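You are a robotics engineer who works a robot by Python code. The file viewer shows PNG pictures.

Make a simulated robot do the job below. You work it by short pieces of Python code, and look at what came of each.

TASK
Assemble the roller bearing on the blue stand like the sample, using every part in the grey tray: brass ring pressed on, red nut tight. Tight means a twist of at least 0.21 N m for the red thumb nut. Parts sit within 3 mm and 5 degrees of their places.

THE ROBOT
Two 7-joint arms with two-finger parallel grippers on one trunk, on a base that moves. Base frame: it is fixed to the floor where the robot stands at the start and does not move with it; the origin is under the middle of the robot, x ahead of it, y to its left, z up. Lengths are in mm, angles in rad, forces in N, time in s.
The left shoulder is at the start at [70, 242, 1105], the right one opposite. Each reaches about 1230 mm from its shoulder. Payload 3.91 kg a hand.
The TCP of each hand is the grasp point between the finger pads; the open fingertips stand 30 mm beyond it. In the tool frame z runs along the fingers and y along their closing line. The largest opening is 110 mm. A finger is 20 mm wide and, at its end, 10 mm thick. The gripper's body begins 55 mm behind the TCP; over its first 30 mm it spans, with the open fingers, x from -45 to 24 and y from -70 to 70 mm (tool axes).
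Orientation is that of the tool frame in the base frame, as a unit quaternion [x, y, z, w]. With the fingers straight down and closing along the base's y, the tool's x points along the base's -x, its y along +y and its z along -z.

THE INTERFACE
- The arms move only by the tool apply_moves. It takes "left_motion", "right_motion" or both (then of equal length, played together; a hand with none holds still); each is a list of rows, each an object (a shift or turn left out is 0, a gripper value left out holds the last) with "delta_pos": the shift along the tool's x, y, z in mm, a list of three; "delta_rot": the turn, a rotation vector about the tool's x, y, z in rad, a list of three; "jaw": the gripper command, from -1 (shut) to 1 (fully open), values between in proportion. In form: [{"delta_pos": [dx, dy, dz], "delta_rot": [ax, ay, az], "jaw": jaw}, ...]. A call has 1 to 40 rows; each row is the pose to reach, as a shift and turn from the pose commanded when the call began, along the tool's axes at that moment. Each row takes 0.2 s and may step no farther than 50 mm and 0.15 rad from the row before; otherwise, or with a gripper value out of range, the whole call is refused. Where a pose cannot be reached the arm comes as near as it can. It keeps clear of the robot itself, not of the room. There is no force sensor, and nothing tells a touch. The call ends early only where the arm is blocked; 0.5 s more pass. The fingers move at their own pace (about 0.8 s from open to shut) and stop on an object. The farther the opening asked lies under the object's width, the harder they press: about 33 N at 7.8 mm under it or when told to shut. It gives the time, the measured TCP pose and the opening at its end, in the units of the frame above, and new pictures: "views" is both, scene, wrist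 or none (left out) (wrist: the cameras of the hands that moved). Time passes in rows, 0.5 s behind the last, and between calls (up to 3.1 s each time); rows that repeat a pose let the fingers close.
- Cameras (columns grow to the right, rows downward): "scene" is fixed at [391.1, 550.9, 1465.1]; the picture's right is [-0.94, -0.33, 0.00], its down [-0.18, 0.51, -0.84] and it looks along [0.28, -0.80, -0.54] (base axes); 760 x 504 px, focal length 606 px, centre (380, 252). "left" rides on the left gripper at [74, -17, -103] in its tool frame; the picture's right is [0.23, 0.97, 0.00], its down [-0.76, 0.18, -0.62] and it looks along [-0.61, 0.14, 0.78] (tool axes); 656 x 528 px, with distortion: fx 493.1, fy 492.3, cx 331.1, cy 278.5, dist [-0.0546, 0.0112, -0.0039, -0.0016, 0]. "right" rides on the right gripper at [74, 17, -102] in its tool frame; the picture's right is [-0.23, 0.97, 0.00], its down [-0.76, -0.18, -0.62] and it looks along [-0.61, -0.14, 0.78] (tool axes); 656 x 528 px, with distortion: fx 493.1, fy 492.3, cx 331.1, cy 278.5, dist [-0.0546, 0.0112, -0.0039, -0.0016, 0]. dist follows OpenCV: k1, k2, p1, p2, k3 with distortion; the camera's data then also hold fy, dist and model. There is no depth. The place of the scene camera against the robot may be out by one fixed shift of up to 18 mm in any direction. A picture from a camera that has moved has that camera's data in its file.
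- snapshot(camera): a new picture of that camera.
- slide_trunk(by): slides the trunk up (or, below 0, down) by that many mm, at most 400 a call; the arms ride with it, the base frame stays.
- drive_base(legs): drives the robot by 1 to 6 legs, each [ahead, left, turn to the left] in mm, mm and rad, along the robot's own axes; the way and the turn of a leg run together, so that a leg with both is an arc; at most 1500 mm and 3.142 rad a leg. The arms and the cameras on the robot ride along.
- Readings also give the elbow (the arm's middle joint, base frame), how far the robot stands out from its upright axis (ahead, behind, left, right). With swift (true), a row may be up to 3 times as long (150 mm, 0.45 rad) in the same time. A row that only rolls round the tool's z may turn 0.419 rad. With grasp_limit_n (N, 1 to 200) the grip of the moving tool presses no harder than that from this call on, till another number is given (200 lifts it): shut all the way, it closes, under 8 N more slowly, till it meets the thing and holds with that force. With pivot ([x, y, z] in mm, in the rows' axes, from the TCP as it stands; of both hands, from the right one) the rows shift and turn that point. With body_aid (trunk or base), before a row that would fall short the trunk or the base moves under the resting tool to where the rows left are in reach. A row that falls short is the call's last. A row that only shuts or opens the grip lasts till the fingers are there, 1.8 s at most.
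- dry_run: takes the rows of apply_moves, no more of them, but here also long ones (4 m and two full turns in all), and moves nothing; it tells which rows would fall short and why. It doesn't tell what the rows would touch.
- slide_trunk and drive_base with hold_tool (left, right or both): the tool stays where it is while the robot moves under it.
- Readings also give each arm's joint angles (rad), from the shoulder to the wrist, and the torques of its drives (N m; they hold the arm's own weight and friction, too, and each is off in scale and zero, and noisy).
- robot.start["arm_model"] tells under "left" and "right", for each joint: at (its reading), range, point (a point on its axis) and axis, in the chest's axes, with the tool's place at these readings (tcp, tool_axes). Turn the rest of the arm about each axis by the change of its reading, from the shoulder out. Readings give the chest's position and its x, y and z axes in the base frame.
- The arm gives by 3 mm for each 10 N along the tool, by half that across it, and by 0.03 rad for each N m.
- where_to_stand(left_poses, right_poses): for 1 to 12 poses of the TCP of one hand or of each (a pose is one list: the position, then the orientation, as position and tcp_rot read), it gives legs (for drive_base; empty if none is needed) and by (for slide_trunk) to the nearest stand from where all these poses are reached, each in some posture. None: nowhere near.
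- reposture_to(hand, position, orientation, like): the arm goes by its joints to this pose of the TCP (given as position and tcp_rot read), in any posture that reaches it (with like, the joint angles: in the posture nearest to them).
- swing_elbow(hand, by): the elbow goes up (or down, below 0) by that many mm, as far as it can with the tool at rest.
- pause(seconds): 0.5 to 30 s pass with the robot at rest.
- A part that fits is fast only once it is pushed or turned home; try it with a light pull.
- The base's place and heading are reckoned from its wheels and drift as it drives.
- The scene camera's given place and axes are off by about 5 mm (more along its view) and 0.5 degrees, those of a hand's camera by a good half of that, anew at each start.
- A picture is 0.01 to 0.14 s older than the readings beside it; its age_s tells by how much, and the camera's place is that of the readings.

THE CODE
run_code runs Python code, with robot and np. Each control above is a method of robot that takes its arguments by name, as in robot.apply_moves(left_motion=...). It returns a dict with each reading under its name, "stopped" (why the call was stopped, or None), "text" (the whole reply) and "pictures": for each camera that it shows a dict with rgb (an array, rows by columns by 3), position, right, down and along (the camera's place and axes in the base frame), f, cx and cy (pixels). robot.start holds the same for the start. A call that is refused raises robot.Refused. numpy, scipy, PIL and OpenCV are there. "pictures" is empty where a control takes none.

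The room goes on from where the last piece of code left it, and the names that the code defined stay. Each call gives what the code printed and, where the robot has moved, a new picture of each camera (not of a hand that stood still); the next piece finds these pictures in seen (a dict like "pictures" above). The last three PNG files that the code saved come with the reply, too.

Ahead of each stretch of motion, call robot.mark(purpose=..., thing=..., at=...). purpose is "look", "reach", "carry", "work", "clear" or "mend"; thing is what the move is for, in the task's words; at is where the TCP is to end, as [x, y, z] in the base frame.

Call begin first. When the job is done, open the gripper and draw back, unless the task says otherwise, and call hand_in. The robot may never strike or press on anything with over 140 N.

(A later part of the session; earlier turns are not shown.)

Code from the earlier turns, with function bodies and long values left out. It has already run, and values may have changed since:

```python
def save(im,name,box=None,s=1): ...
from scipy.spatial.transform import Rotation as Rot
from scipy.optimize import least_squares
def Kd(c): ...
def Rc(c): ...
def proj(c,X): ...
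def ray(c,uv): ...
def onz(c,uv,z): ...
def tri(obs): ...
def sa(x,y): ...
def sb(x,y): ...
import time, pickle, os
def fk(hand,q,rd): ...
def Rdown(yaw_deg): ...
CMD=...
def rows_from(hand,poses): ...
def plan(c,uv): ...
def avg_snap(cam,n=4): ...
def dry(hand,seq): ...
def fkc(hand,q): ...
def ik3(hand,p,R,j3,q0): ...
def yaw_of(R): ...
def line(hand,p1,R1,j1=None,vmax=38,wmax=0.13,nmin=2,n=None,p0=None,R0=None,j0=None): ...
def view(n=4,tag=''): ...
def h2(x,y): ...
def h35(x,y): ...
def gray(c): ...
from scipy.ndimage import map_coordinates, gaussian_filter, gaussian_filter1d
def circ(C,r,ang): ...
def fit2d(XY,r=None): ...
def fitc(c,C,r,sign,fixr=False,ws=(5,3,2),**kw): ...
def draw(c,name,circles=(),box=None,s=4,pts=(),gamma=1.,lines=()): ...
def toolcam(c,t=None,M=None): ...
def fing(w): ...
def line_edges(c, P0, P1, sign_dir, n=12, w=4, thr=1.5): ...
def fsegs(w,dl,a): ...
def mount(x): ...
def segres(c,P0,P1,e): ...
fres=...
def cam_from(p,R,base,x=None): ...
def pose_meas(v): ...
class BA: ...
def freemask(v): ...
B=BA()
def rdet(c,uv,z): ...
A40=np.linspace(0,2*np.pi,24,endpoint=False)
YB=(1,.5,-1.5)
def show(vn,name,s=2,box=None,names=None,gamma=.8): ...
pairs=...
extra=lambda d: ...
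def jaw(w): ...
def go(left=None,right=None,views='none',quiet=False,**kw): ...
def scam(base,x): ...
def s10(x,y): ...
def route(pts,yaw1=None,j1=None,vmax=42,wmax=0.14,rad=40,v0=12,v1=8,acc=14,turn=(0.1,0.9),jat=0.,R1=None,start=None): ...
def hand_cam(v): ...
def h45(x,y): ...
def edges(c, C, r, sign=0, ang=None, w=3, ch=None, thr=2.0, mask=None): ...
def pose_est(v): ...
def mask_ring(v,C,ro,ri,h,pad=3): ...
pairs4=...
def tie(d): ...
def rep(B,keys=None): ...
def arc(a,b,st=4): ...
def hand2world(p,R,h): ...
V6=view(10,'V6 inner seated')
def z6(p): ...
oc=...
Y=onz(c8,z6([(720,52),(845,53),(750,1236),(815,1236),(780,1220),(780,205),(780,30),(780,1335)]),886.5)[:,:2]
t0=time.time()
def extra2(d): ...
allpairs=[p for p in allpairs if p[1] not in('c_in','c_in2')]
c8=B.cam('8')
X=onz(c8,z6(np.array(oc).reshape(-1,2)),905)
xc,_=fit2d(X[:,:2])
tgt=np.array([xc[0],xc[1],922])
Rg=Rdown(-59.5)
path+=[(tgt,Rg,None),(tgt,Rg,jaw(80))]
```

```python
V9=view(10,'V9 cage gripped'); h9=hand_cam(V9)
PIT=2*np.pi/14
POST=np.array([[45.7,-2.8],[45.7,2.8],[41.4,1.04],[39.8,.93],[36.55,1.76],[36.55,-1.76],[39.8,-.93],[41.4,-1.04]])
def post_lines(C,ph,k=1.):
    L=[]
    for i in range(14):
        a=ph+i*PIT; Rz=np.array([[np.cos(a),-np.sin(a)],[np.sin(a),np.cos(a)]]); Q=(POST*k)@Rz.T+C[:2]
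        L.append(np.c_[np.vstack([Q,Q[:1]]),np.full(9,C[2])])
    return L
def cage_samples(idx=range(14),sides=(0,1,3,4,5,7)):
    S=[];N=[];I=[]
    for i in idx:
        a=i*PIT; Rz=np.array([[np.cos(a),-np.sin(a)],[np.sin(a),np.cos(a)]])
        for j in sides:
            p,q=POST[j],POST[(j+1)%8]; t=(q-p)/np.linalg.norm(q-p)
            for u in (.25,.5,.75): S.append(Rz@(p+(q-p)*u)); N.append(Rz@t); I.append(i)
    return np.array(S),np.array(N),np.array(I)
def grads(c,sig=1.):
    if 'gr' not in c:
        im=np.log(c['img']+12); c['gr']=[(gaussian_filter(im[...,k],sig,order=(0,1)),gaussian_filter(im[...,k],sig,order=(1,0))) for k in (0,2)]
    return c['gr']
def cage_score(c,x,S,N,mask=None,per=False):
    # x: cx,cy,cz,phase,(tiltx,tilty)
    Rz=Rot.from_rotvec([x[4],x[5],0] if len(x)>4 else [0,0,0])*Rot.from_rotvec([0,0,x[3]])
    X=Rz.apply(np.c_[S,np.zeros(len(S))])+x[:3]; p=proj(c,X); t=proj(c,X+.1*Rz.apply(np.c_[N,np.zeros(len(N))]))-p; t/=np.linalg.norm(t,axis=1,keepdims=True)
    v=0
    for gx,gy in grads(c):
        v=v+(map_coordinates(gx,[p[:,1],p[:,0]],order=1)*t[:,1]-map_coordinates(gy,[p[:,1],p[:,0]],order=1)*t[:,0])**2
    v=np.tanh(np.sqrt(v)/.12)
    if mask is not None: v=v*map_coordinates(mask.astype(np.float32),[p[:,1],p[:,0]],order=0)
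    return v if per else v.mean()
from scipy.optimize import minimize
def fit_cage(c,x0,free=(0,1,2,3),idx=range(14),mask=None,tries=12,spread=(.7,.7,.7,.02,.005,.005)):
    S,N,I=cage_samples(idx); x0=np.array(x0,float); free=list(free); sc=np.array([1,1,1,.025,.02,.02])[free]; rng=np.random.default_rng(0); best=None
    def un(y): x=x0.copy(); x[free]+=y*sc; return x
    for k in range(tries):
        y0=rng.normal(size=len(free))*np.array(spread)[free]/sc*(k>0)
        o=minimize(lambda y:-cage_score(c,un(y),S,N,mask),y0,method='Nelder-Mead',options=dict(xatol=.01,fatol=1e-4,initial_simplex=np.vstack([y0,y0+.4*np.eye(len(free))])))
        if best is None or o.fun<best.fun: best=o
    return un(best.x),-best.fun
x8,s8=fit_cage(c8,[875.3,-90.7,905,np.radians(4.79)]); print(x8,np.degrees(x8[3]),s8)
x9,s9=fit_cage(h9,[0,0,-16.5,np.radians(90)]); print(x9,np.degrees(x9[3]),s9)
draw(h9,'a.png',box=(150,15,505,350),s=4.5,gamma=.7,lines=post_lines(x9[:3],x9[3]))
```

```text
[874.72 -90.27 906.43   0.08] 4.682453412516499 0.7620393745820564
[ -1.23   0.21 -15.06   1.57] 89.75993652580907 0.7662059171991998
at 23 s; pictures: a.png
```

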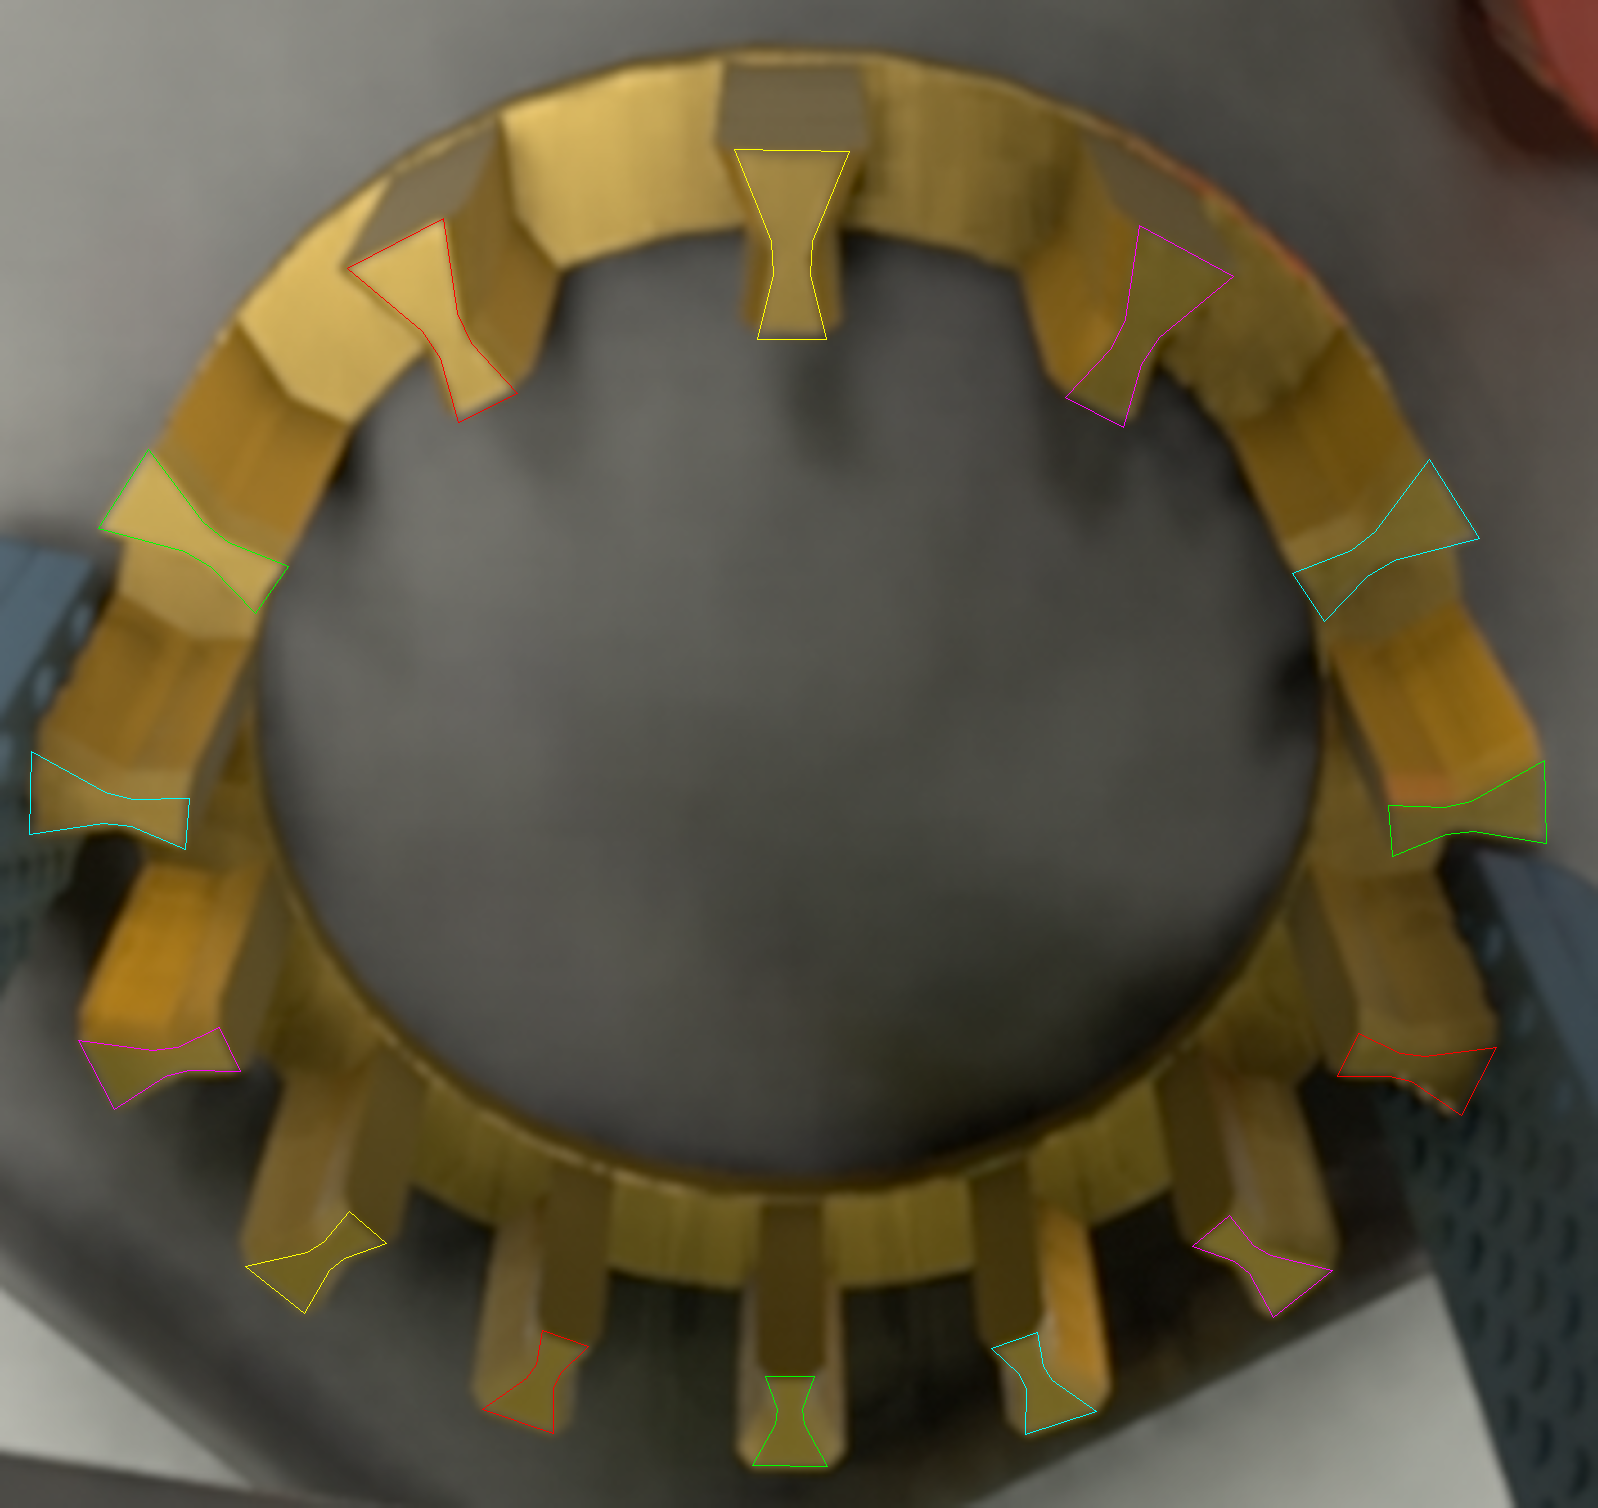

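```python
ST=np.array([571.7,-272.7])
Rg=CMD['left'][1]; off=(Rg*Rdown(0).inv()).apply([-1.1,0.2,0])[:2]; xy=ST-off; print(xy)
robot.mark(purpose='carry',thing='cage',at=[xy[0],xy[1],941])
p0=CMD['left'][0]
path=route([[p0[0],p0[1],1000],[xy[0],xy[1],1028],[xy[0],xy[1],953]],vmax=42,rad=32,v1=5,acc=9)
print(np.array([p[0] for p in path]).round(0).tolist())
r=go(path)
```

```text
[ 572.09 -273.75]
[[875.0, -91.0, 933.0], [875.0, -91.0, 953.0], [873.0, -92.0, 981.0], [849.0, -107.0, 1001.0], [815.0, -127.0, 1006.0], [782.0, -147.0, 1009.0], [748.0, -167.0, 1012.0], [715.0, -188.0, 1015.0], [681.0, -208.0, 1018.0], [647.0, -228.0, 1021.0], [614.0, -249.0, 1024.0], [582.0, -268.0, 1020.0], [573.0, -273.0, 992.0], [572.0, -274.0, 971.0], [572.0, -274.0, 958.0], [572.0, -274.0, 953.0]]
t 27.0 pos [570.3, -273.3, 952.1] err [-1.79  0.45 -0.9 ] rot err mrad [3.  5.2 2.9] w 89.9 
  q [1.635, 0.037, -1.543, 1.784, 1.635, -1.59, 0.714] tq [48.1, 2.01, 19.76, 0.92, -0.03, 0.09, -0.08] elb [608.5, 224.6, 1140.8]
at 27 s; pictures: scene, left
```

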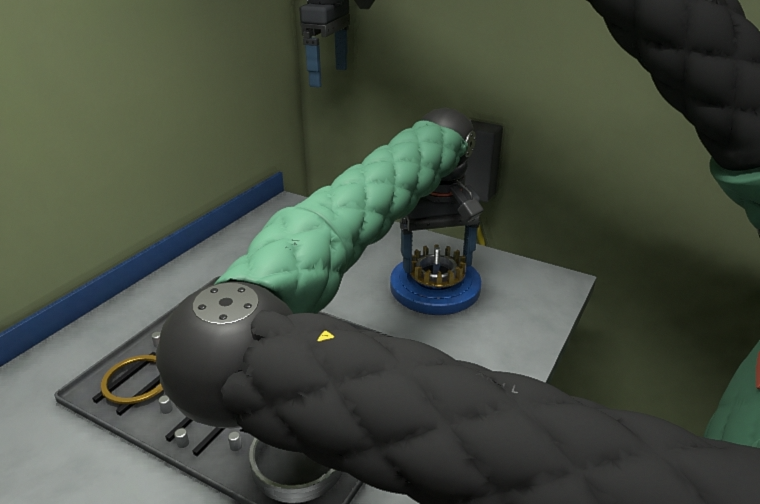

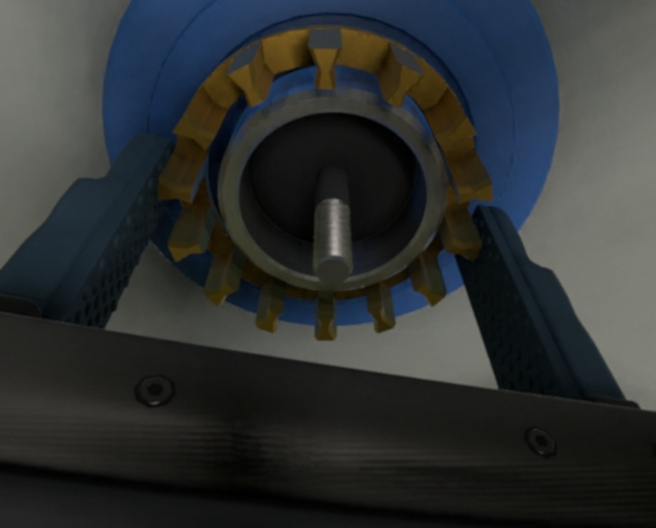

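```python
V10=view(10,'V10 cage hover'); h10=hand_cam(V10)
x10,s10_=fit_cage(h10,x9,tries=5); print(x10,np.degrees(x10[3]),s10_)
mask_ring(V10,np.array([-1,0,-15.]),46,0,24)
def stand_in(c,C0,mask,which=('s_rim','s_A','s_B'),ws=(9,4,2),ring=None,verbose=True):
    # fit the stand's centre (z of the rim) in this camera's frame, orientation taken as given
    C0=np.array(C0,float); zS=B.par['zS'][0]
    items=[(B.C(k)[0][2]-zS,B.C(k)[1],B.circ[k][3],{a:b for a,b in B.circ[k][4].items() if a!='wt'},mask) for k in which]
    for w in ws:
        E=[edges(c,C0+[0,0,dz],r_,sg,w=w,mask=m,**kw)[0] for dz,r_,sg,kw,m in items]
        def f(x): return np.concatenate([np.linalg.norm(onz(c,e,x[2]+it[0])[:,:2]-x[:2],axis=1)-it[1] for e,it in zip(E,items) if len(e)])
        o=least_squares(f,C0,loss='cauchy',f_scale=.15); C0=o.x
    if verbose: print('  stand',C0,[len(e) for e in E],np.median(np.abs(o.fun)).round(3))
    return C0
def level_cam(v):
    # camera with the TCP as origin, base axes
    p,R=pose_est(v); return cam_from(np.zeros(3),R,v),R
l10,R10=level_cam(V10)
Cs=stand_in(l10,np.r_[ST,898.7]-pose_est(V10)[0],V10['mask'])
Cg=hand2world(np.zeros(3),R10,x10[:3]); print('cage',Cg,'stand-cage',Cs-Cg, 'pose',pose_est(V10)[0],V10['p'],pose_meas(V10)[2])
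for dz in (28.7,):
    print('inner',fitc(l10,Cs+[0,0,dz],32,0,ws=(4,2),thr=1.))
l6,R6=level_cam(V6); Cs6=stand_in(l6,np.r_[ST,898.7]-pose_est(V6)[0],V6['mask']); print('V6 ring',fitc(l6,Cs6+[0,0,28.7],32,0,ws=(3,2),thr=1.))
draw(l10,'a.png',[(Cs+[0,0,28.7],32),(Cs+[0,0,28.7],28.2),(Cs,75.67)],box=(140,5,520,350),s=4.2,gamma=.55)
```

```text
[ -1.37   0.13 -14.89   1.57] 89.90183308793233 0.7692378761442801
  stand [  1.42   1.8  -54.78] [20, 21, 19] 0.055
cage [ -0.67   1.3  -14.88] stand-cage [  2.09   0.5  -39.91] pose [ 570.92 -274.19  952.26] [ 570.3 -273.3  952.1] [ 570.37 -275.54  951.69]
inner (array([  1.53,   1.98, -26.08]), np.float64(32.24144451674878), 102, 0.11255365879823032)
  stand [  0.31  -2.71 -43.91] [39, 29, 31] 0.072
V6 ring (array([  0.04,  -2.58, -15.21]), np.float64(32.205626767327416), 100, 0.0615022908425189)
at 27 s; pictures: a.png
```

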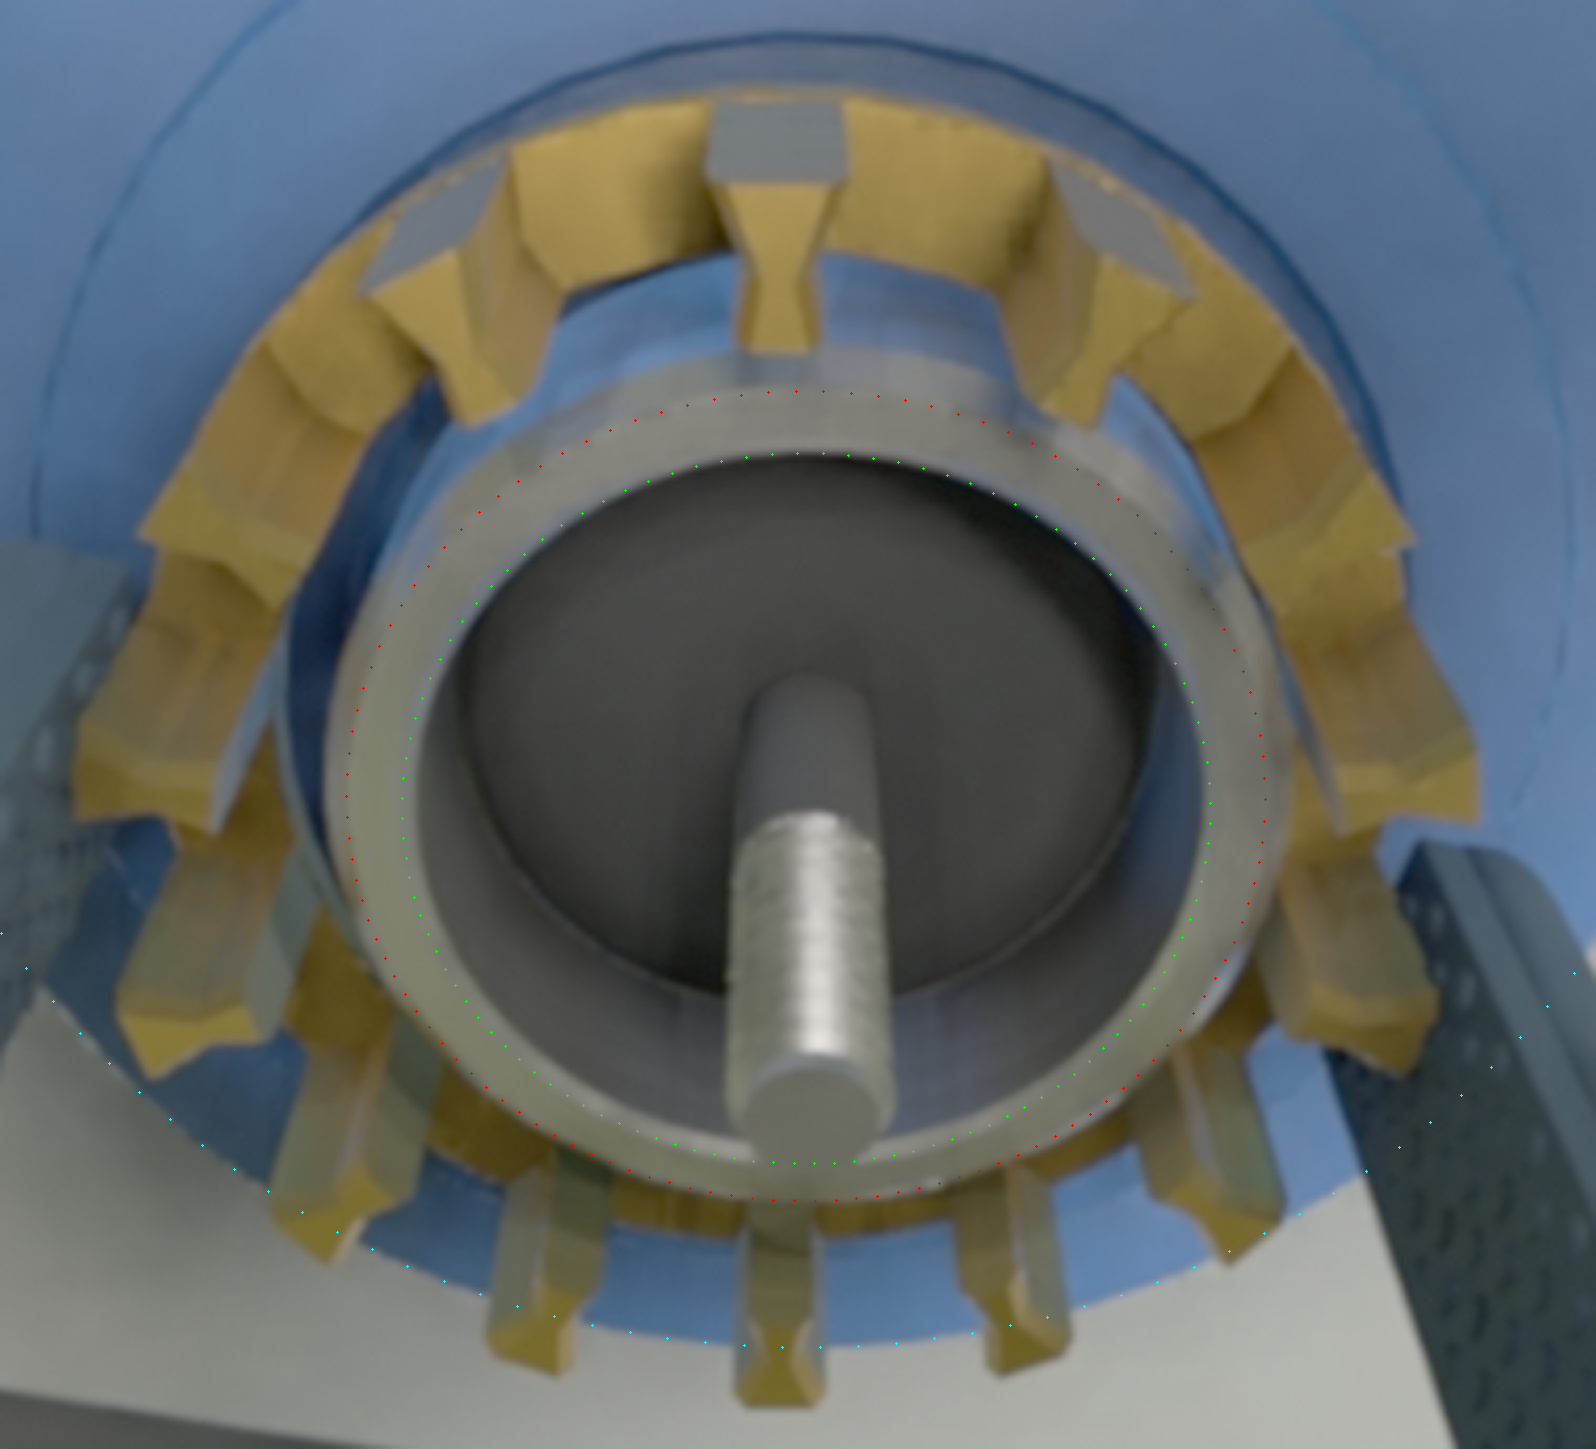

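```python
p0=CMD['left'][0].copy(); Rg=CMD['left'][1]; d=np.array([1.7,1.0,0])
path=[(p0+d*a+[0,0,-z],Rg,None) for a,z in ((.8,2),(1,6),(1,10),(1,13.3))]
r=go(path)
```

```text
t 28.0 pos [573.5, -272.5, 940.9] err [-0.29  0.25  1.2 ] rot err mrad [4.7 4.2 4.6] w 89.9 
  q [1.623, 0.04, -1.553, 1.784, 1.621, -1.581, 0.71] tq [47.38, 0.69, 18.07, 0.6, 0.04, -0.02, 0.04] elb [610.1, 226.4, 1133.3]
at 28 s; pictures: scene, left
```

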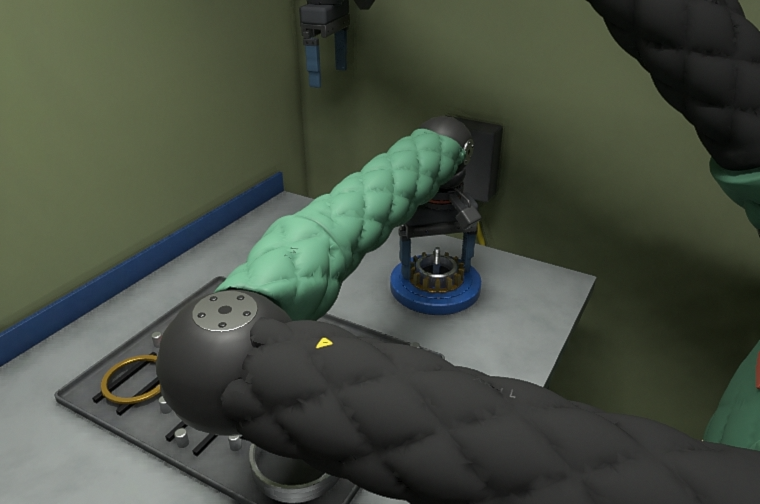

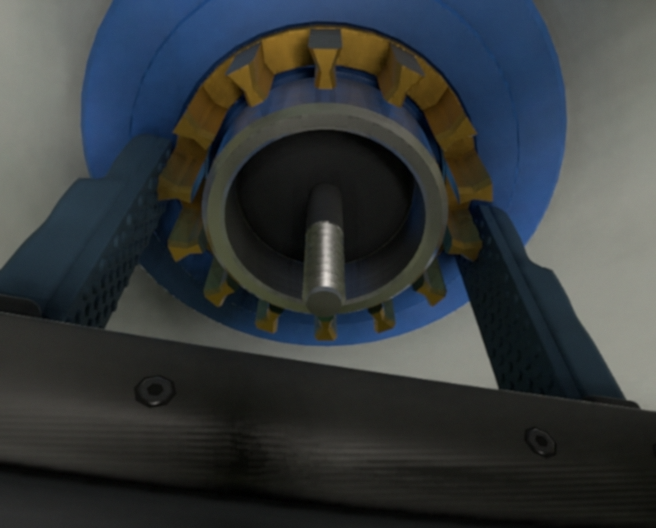

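```python
V11=view(10,'V11 cage down'); h11=hand_cam(V11)
x11,s_=fit_cage(h11,np.r_[x9,0,0],free=range(6),tries=4); print(x11[:3],np.degrees(x11[3:]),s_)
x11,s_=fit_cage(h11,x9,tries=4); print(x11,s_)
mask_ring(V11,np.array([-1,0,-15.]),46,0,24)
l11,R11=level_cam(V11)
Cs=stand_in(l11,np.r_[ST,898.7]-pose_est(V11)[0],V11['mask'],which=('s_rim','s_A'))
Cg=hand2world(np.zeros(3),R11,x11[:3]); print('cage',Cg,'stand-cage',Cs-Cg, 'pose',pose_est(V11)[0],V11['p'],pose_meas(V11)[2])
print('inner',fitc(l11,Cs+[0,0,28.7],32,0,ws=(4,2),thr=1.))
draw(l11,'a.png',box=(140,5,520,350),s=4.2,gamma=.55)
```

```text
[ -1.33   0.16 -15.  ] [89.89 -0.08 -0.03] 0.8076419117781467
[ -1.32   0.15 -15.     1.57] 0.8075361940300358
  stand [  0.     0.29 -42.73] [40, 16] 0.046
cage [ -0.6    1.28 -14.99] stand-cage [  0.6   -0.99 -27.74] pose [ 572.98 -272.88  940.64] [ 573.5 -272.5  940.9] [ 571.64 -273.39  941.31]
inner (array([ -0.03,   0.6 , -14.03]), np.float64(32.19190535433201), 101, 0.09455832639642381)
at 28 s; pictures: a.png
```

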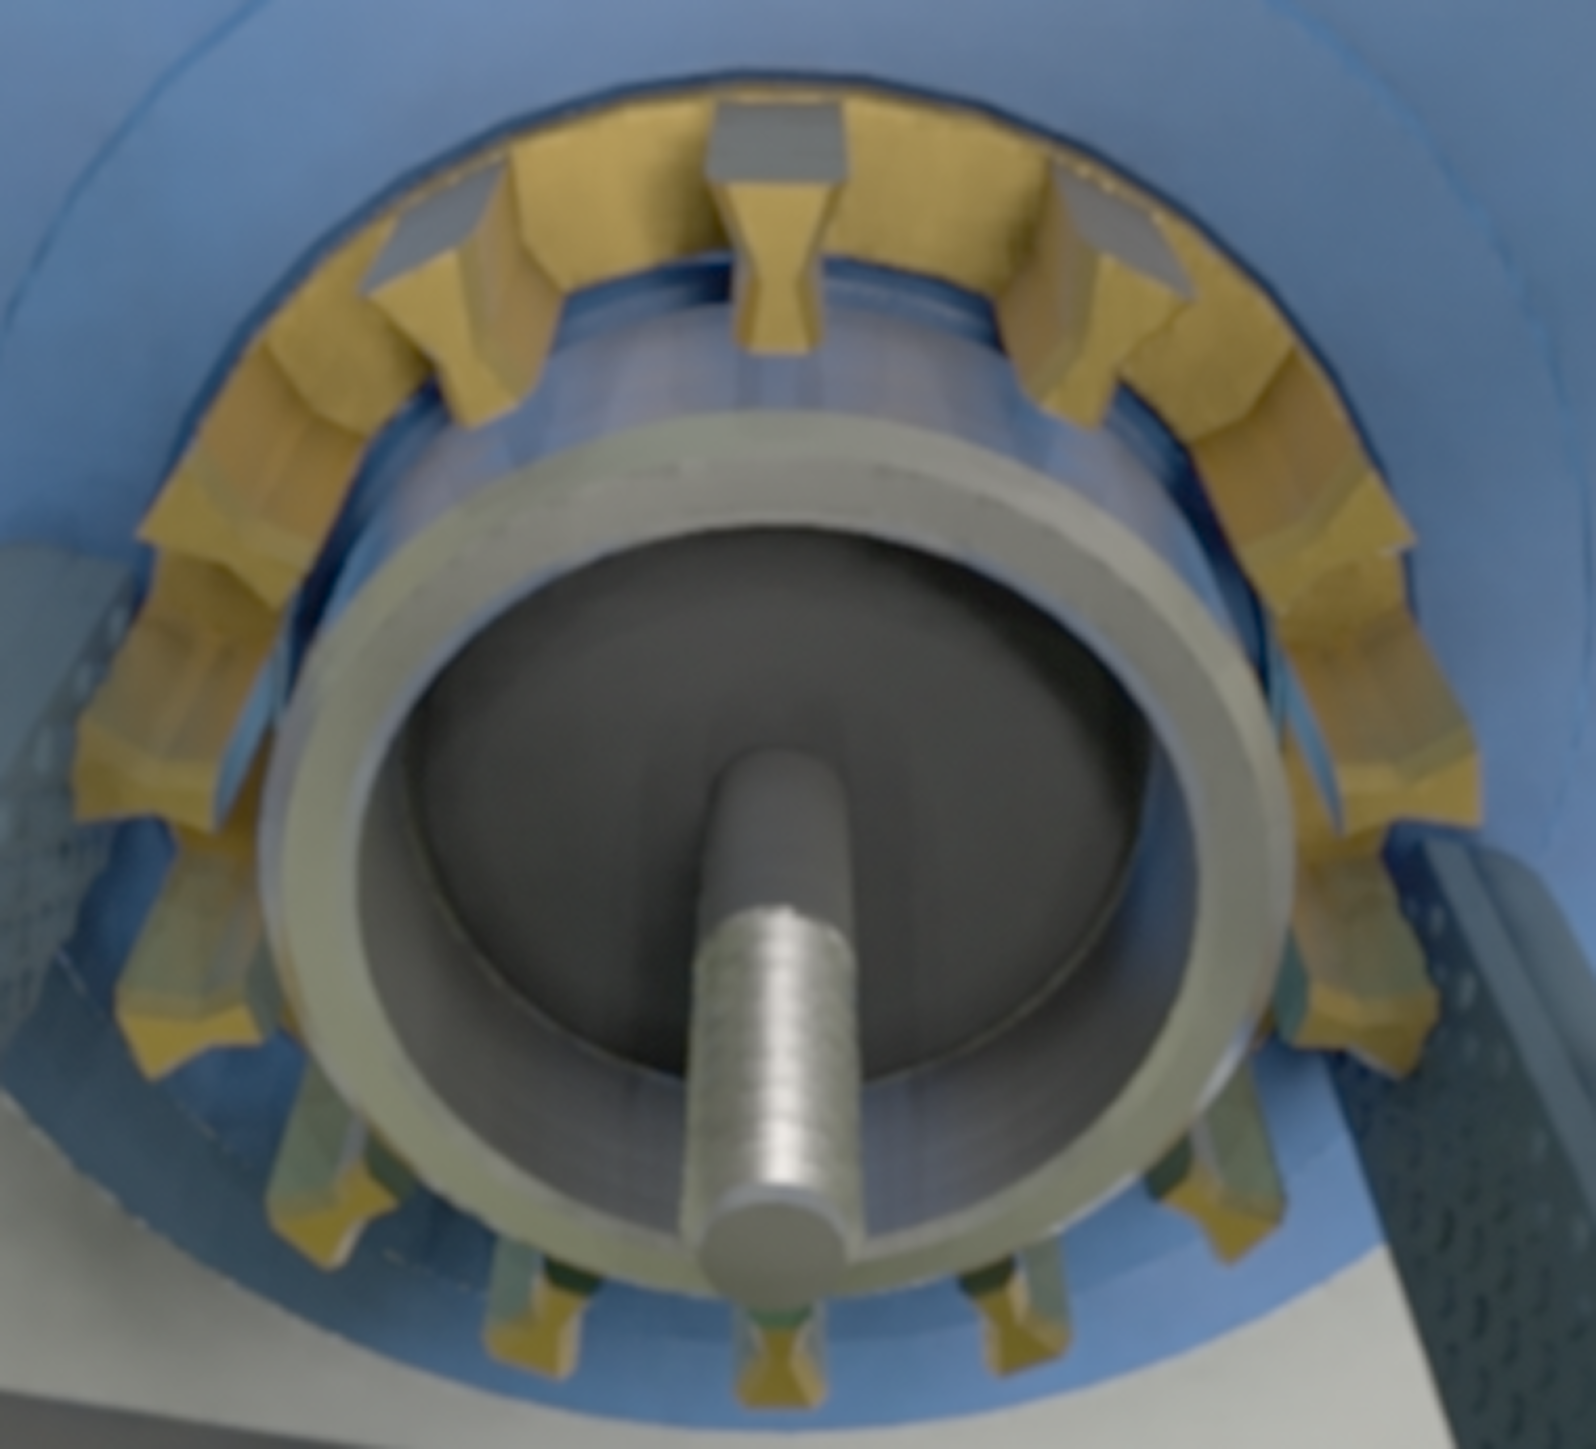

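```python
p0=CMD['left'][0].copy(); Rg=CMD['left'][1]
robot.mark(purpose='clear',thing='cage',at=[p0[0],p0[1],995])
r=go([(p0,Rg,jaw(104))]+route([[p0[0],p0[1],995]],j1=1.,jat=20))
V12=view(8,'V12 stand+cage')
CO=np.array([630.5,125.1]); yawo=-35; u=np.array([np.cos(np.radians(yawo)),np.sin(np.radians(yawo))])
robot.mark(purpose='reach',thing='outer ring',at=[*(CO+u*22),917])
r=go(route([[590,-170,1010],[*(CO+u*8),972]],yaw1=yawo,vmax=45,rad=100,v0=16))
```

```text
t 29.6 pos [572.7, -273.3, 995.0] err [-1.09 -0.55  0.  ] rot err mrad [-0.7  2.7  4.6] w 110.0 
  q [1.669, 0.04, -1.492, 1.775, 1.674, -1.63, 0.709] tq [47.17, 2.28, 19.72, 0.15, 0.13, 0.03, -0.04] elb [607.5, 228.5, 1158.9]
t 33.1 pos [635.0, 121.5, 971.3] err [-2.05  0.99 -0.7 ] rot err mrad [ 0.   0.  -0.4] w 110.0 
  q [1.62, 0.784, -1.496, 2.129, 1.649, -1.642, 0.738] tq [41.77, -0.38, 17.37, 0.58, 0.03, 0.08, 0.01] elb [478.6, 599.0, 1127.5]
at 33 s; pictures: scene, left
```

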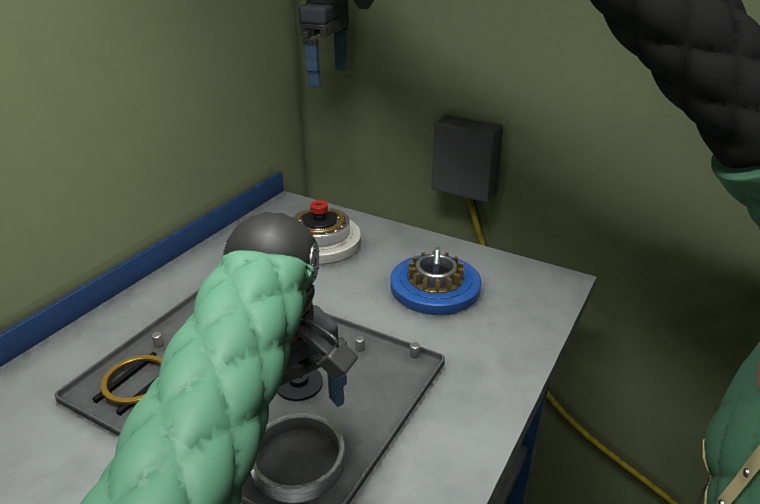

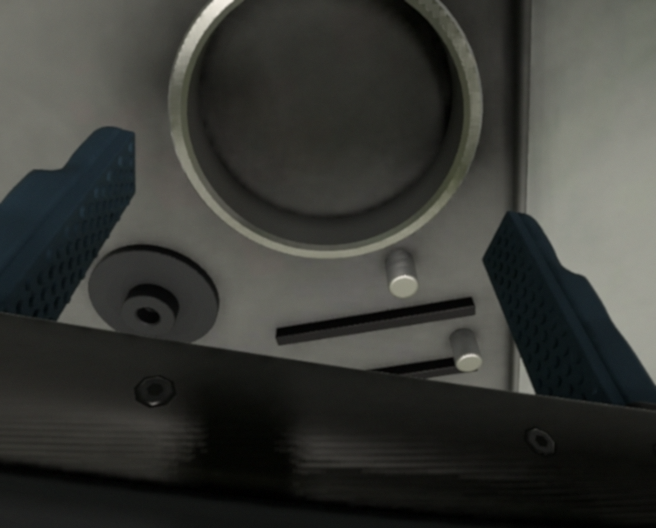

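```python
V13=view(10,'V13 outer'); B.add_view('13',V13,sp=.55,pose=pose_est(V13)); B.add_view('12',V12,sp=.55,pose=pose_est(V12))
p13=[('13','oo'),('13','rb'),('13','rc'),('13','wo')]
for w in (6,3,2):
    B.detect(p13,w); B.solve(free=lambda k:k=='v13')
rep(B,{'v13'}); c13=B.cam('13'); Co=B.C('oo')[0]; print(Co,B.pose('13')[0],CMD['left'][0])
print(fitc(c13,Co,54,-1,ws=(2,1.5)),fitc(c13,Co,50.1,1,ws=(2,1.5)),fitc(c13,Co-[0,0,2],48.3,1,ws=(2,1.5)))
draw(c13,'a.png',[(Co,54),(Co,50.1),(Co-[0,0,1.8],48.4),(Co-[0,0,.8],54.8),(Co-[0,0,23.5],48.4)],box=(155,0,495,270),s=4.7,gamma=.6)
c12=B.cam('12')
x12,s_=fit_cage(c12,[571.7,-272.7,926,np.radians(30.5)],tries=8); print(x12,np.degrees(x12[3]),s_)
Cs=stand_in(c12,np.r_[ST,898.7],freemask(V12),which=('s_rim','s_A'))
print(fitc(c12,Cs+[0,0,28.7],32,0,ws=(4,2),thr=1.))
draw(c12,'b.png',lines=post_lines(x12[:3],x12[3]),box=(170,0,480,270),s=5,gamma=.6)
```

```text
v13 [ 0.8   0.69 -0.52] [-0.22  0.64  2.35] [] sd [0.14 0.1  0.14] [1.07 0.94 0.75]
[('13', 'oo', 46, 0.23), ('13', 'rb', 24, 0.55), ('13', 'rc', 24, 0.4), ('13', 'wo', 36, 0.5)]
[630.53 125.1  906.18] [636.76 122.05 971.35] [637.05 120.51 972.  ]
(array([630.27, 125.04, 906.18]), np.float64(54.058930713717565), 87, 0.07928894744505754) (array([630.64, 124.78, 906.18]), np.float64(50.01159931742999), 97, 0.03929984221068139) (array([630.76, 124.7 , 904.18]), np.float64(48.24541431889148), 99, 0.026957592663308105)
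[ 572.47 -272.43  924.88    0.53] 30.42524845849641 0.8013231284867879
  stand [ 572.39 -272.62  897.99] [50, 47] 0.08
(array([ 572.71, -272.7 ,  926.69]), np.float64(32.3973897592641), 98, 0.13757080840436942)
at 33 s; pictures: a.png, b.png
```

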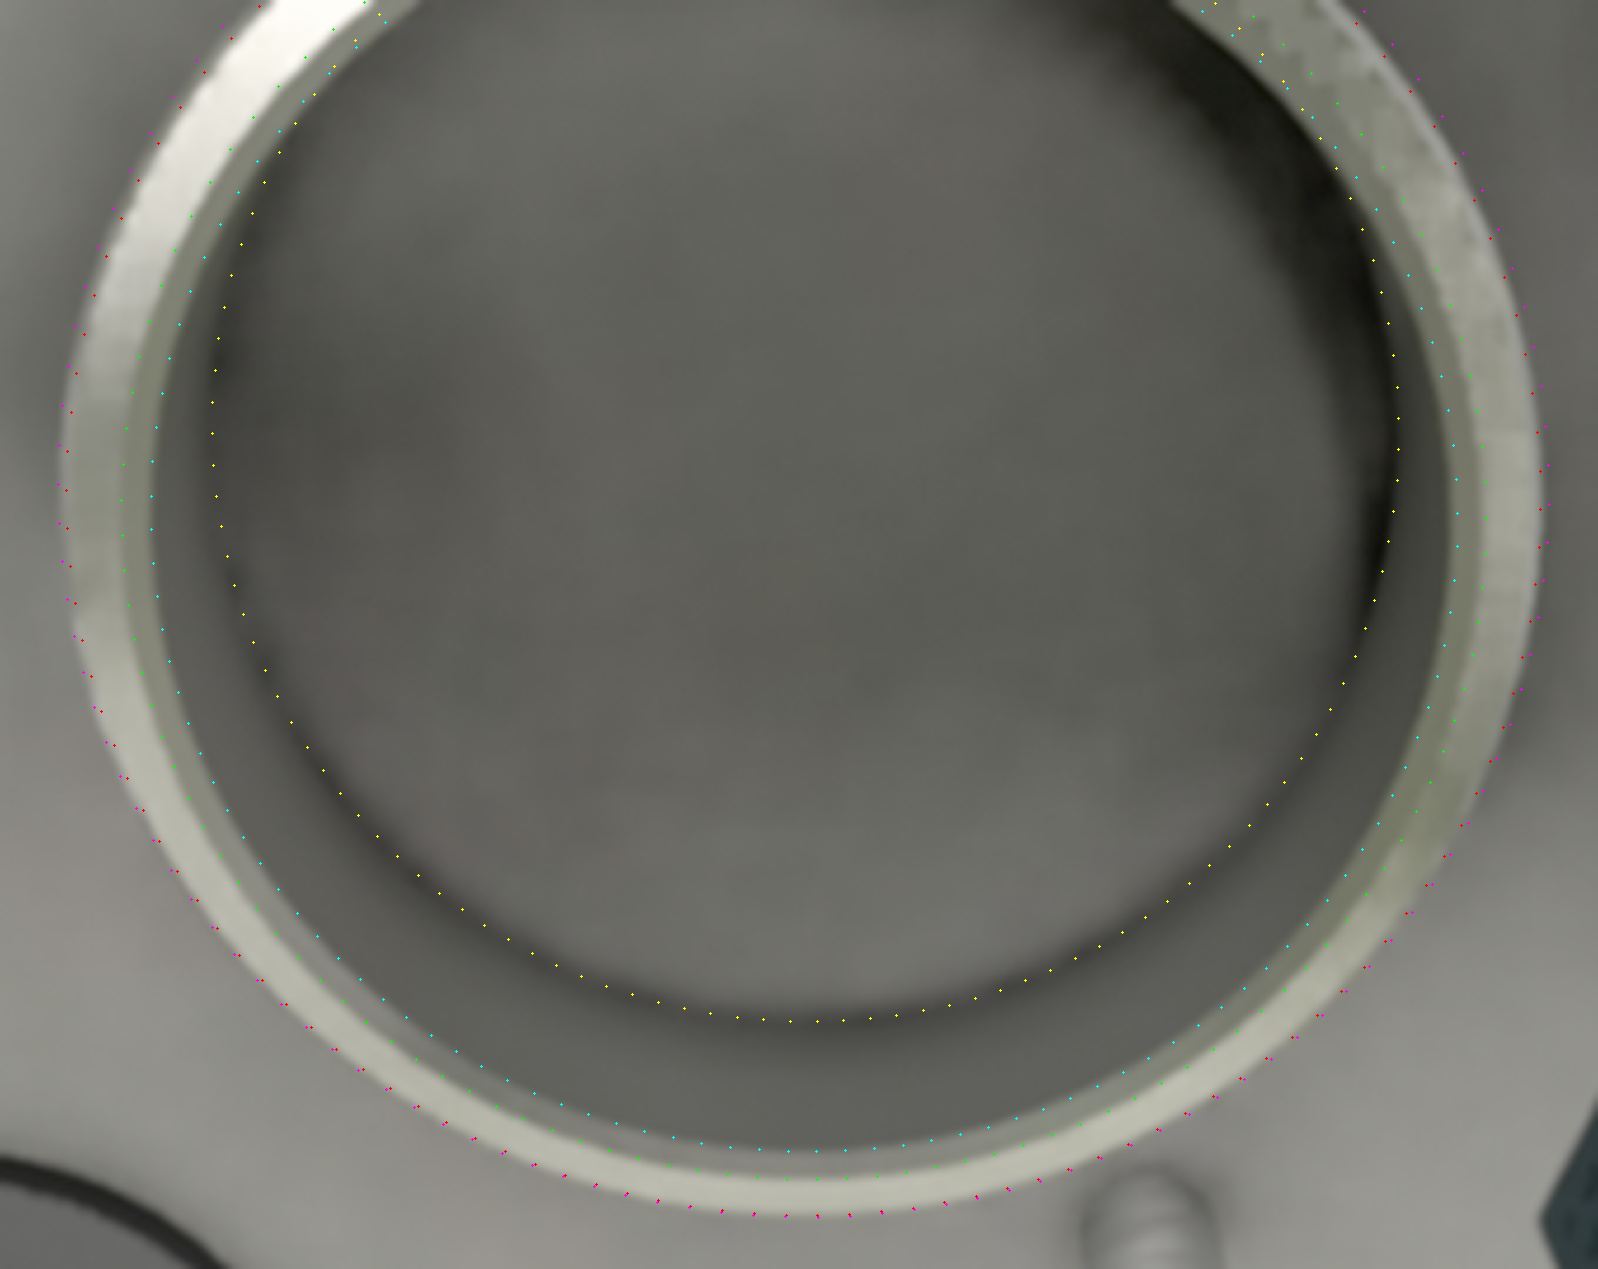

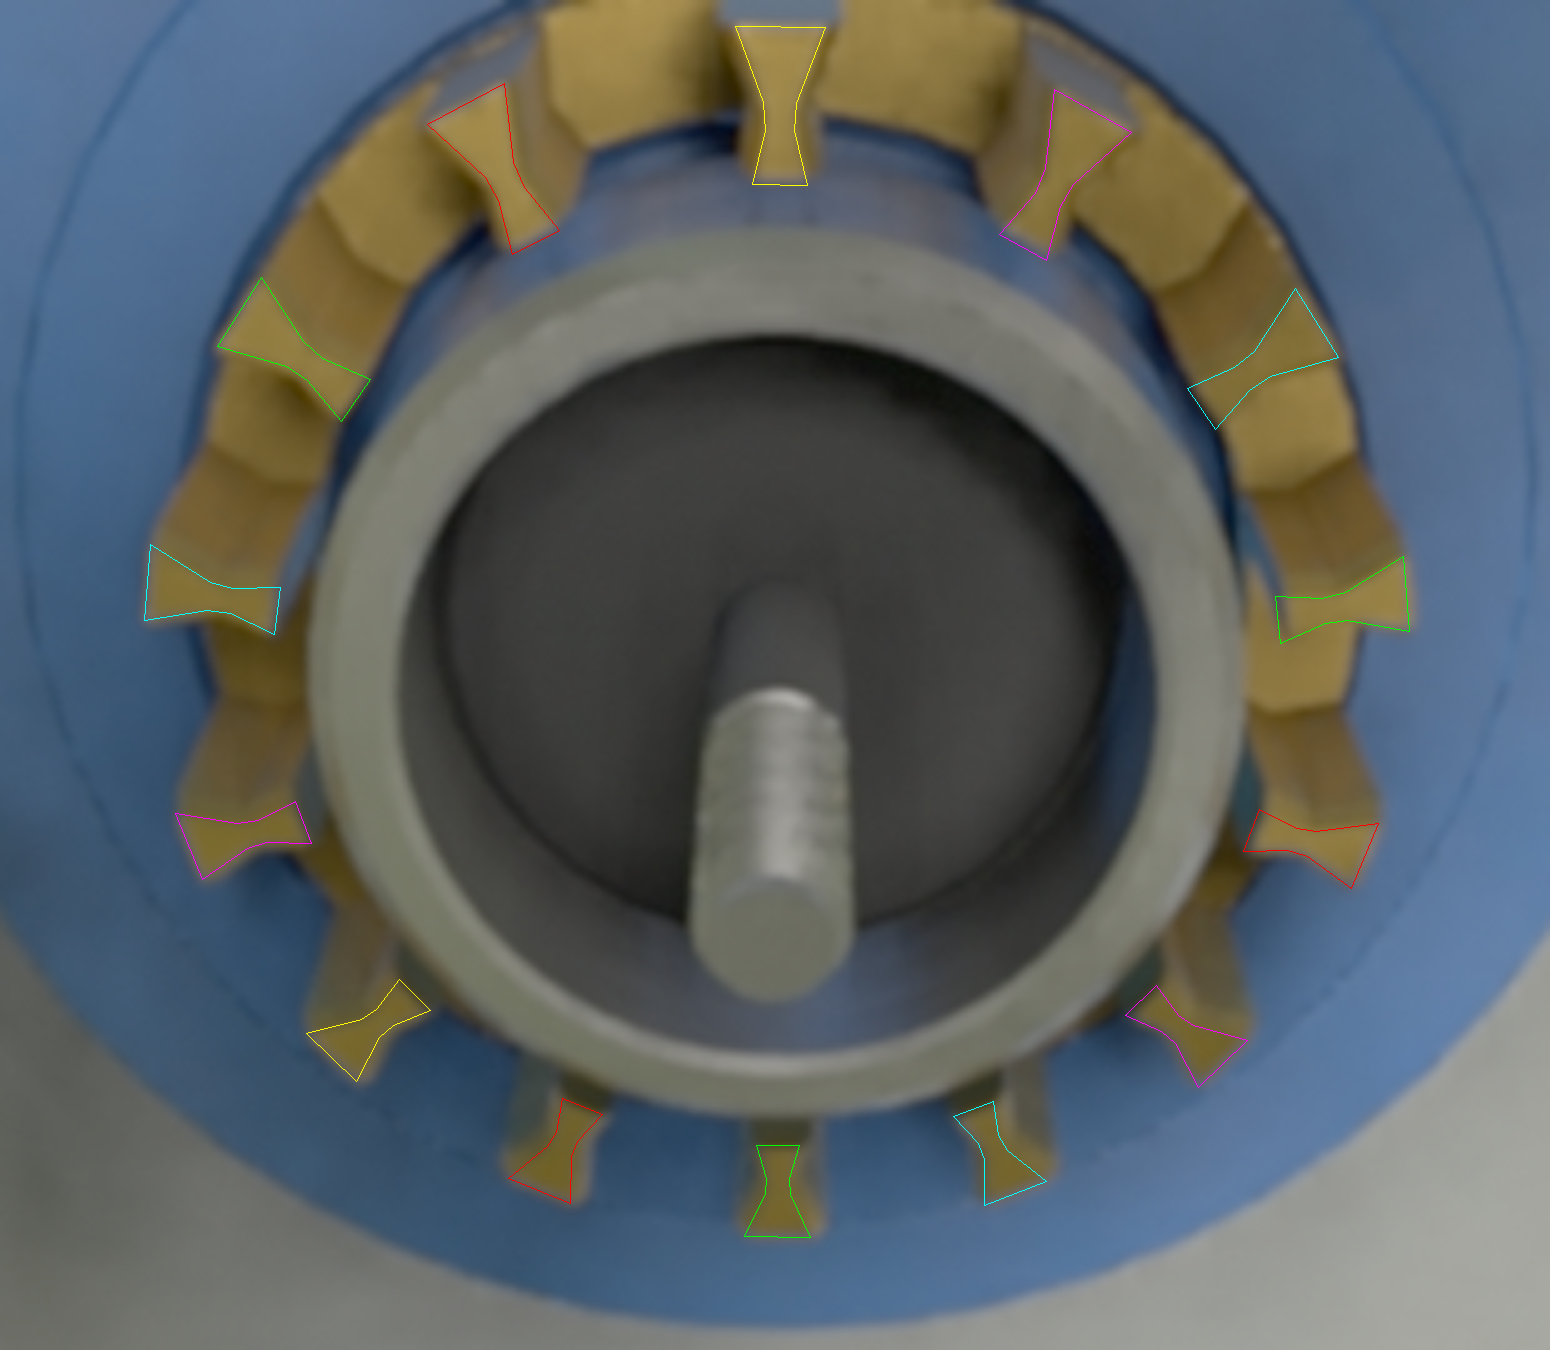

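```python
CO=np.array([630.6,124.9]); cor=np.array([.15,-.8]); Rg=CMD['left'][1]
P_=lambda o,z:np.r_[CO+u*o+cor,z]
robot.mark(purpose='reach',thing='outer ring',at=P_(20.5,917).tolist())
path=[(P_(o,z),Rg,1.) for o,z in ((16,966),(25,955),(27,943),(26.5,932),(24,923),(21.5,918),(20.5,917),(20.5,917))]+[(P_(20.5,917),Rg,jaw(92))]
r=go(path)
```

```text
t 35.2 pos [647.5, 113.0, 915.8] err [-0.04  0.66 -1.2 ] rot err mrad [-1.9  0.6  1.5] w 105.1 
  q [1.56, 0.763, -1.545, 2.105, 1.566, -1.588, 0.731] tq [42.38, 0.23, 17.88, 1.34, 0.3, 0.03, -0.05] elb [490.8, 589.2, 1103.5]
at 35 s; pictures: scene, left
```

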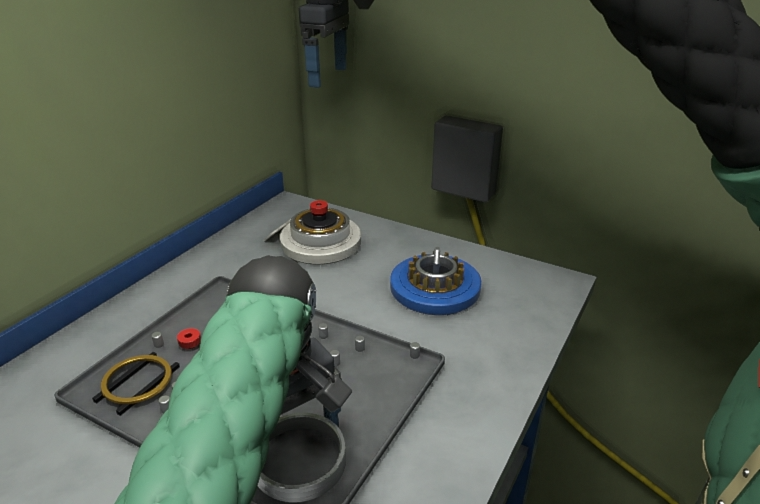

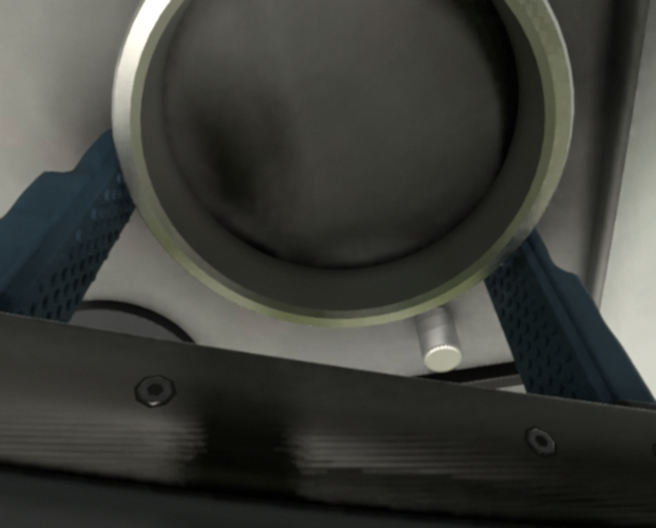

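```python
V14=view(8,'V14 outer gripped')
def ring6(c,x0,circs,ws=(4,2,1.5),mask=None,free=(0,1,2,3,4),verbose=True):
    # x: centre of the top plane, tilt about x, y ; circs: (r,dz,sign,ang)
    x=np.array(x0,float); free=list(free)
    def loc(x):
        R=Rot.from_rotvec([x[3],x[4],0]).inv(); d=dict(c); d['position']=R.apply(c['position']-x[:3]); d['right'],d['down'],d['along']=R.apply(Rc(c)); return d
    for w in ws:
        d=loc(x); E=[edges(d,np.array([0,0,k[1]]),k[0],k[2],ang=k[3],w=w,mask=mask,**(k[4] if len(k)>4 else dict(thr=1.5)))[0] for k in circs]
        def f(y):
            z=x.copy(); z[free]=y; d=loc(z); return np.concatenate([np.linalg.norm(onz(d,e,k[1])[:,:2],axis=1)-k[0] for e,k in zip(E,circs) if len(e)])
        o=least_squares(f,x[free],loss='cauchy',f_scale=.1,x_scale=np.array([1,1,1,.02,.02])[free]); x[free]=o.x
    if verbose: print('  ring',x[:3],'tilt deg',np.degrees(x[3:]),[len(e) for e in E],np.median(np.abs(o.fun)).round(3))
    return x
OUT=[(50.05,0,1,None),(48.25,-1.9,1,None)]
h14=hand_cam(V14); xo=ring6(h14,[-20.5,0,-10,0,0],OUT,ws=(8,4,2),free=(0,1,2)); xo=ring6(h14,xo,OUT,ws=(2,1.5))
p0=CMD['left'][0].copy()
robot.mark(purpose='carry',thing='outer ring',at=[588,-284,938])
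r=go([(p0+[0,0,z],Rg,None) for z in (4,12,20)])
```

```text
ring [-21.88  -0.09  -8.84] tilt deg [0. 0.] [76, 92] 0.029
  ring [-21.82  -0.11  -8.82] tilt deg [0.05 0.13] [76, 92] 0.028
t 36.3 pos [647.4, 112.8, 936.9] err [-0.14  0.46 -0.1 ] rot err mrad [-3.8  1.2 -0.4] w 105.1 
  q [1.593, 0.764, -1.538, 2.105, 1.602, -1.6, 0.731] tq [44.65, 0.02, 19.87, 0.65, -0.01, 0.14, 0.01] elb [483.5, 591.6, 1116.2]
at 36 s; pictures: scene, left
```

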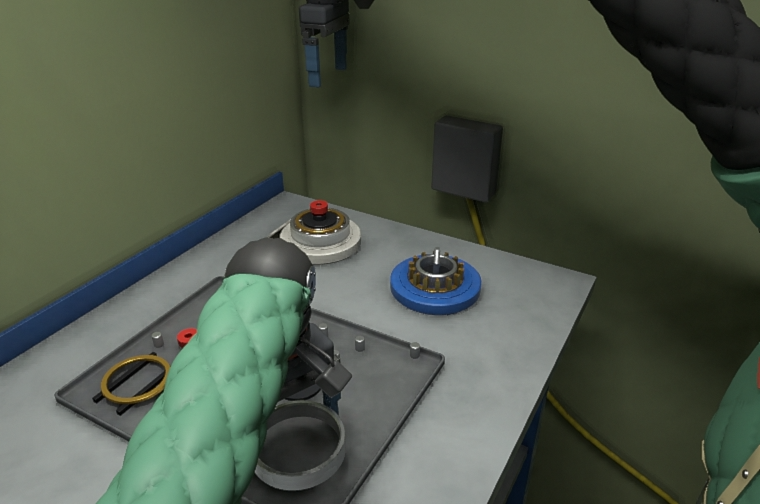

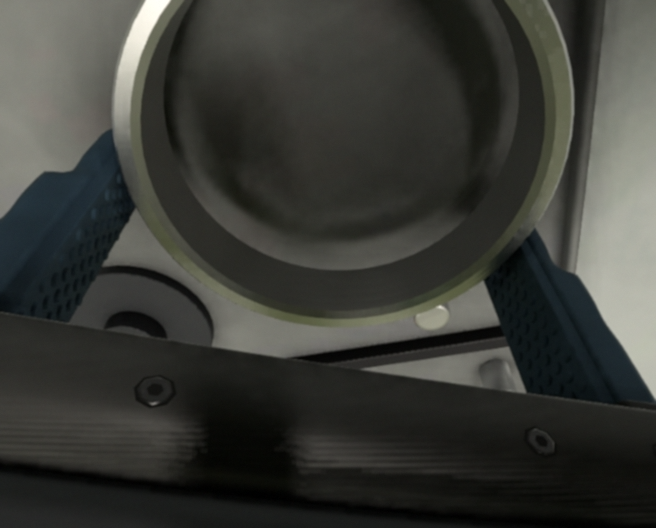

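```python
V15=view(8,'V15 outer lifted'); h15=hand_cam(V15); xo2=ring6(h15,xo,OUT,ws=(6,3,2,1.5))
draw(h15,'a.png',[(xo2[:3],50.05),(xo2[:3]-[0,0,1.9],48.25)],box=(90,0,600,340),s=3,gamma=.6)
```

```text
ring [-21.81  -0.08  -8.81] tilt deg [0.03 0.15] [76, 86] 0.031
at 36 s; pictures: a.png
```

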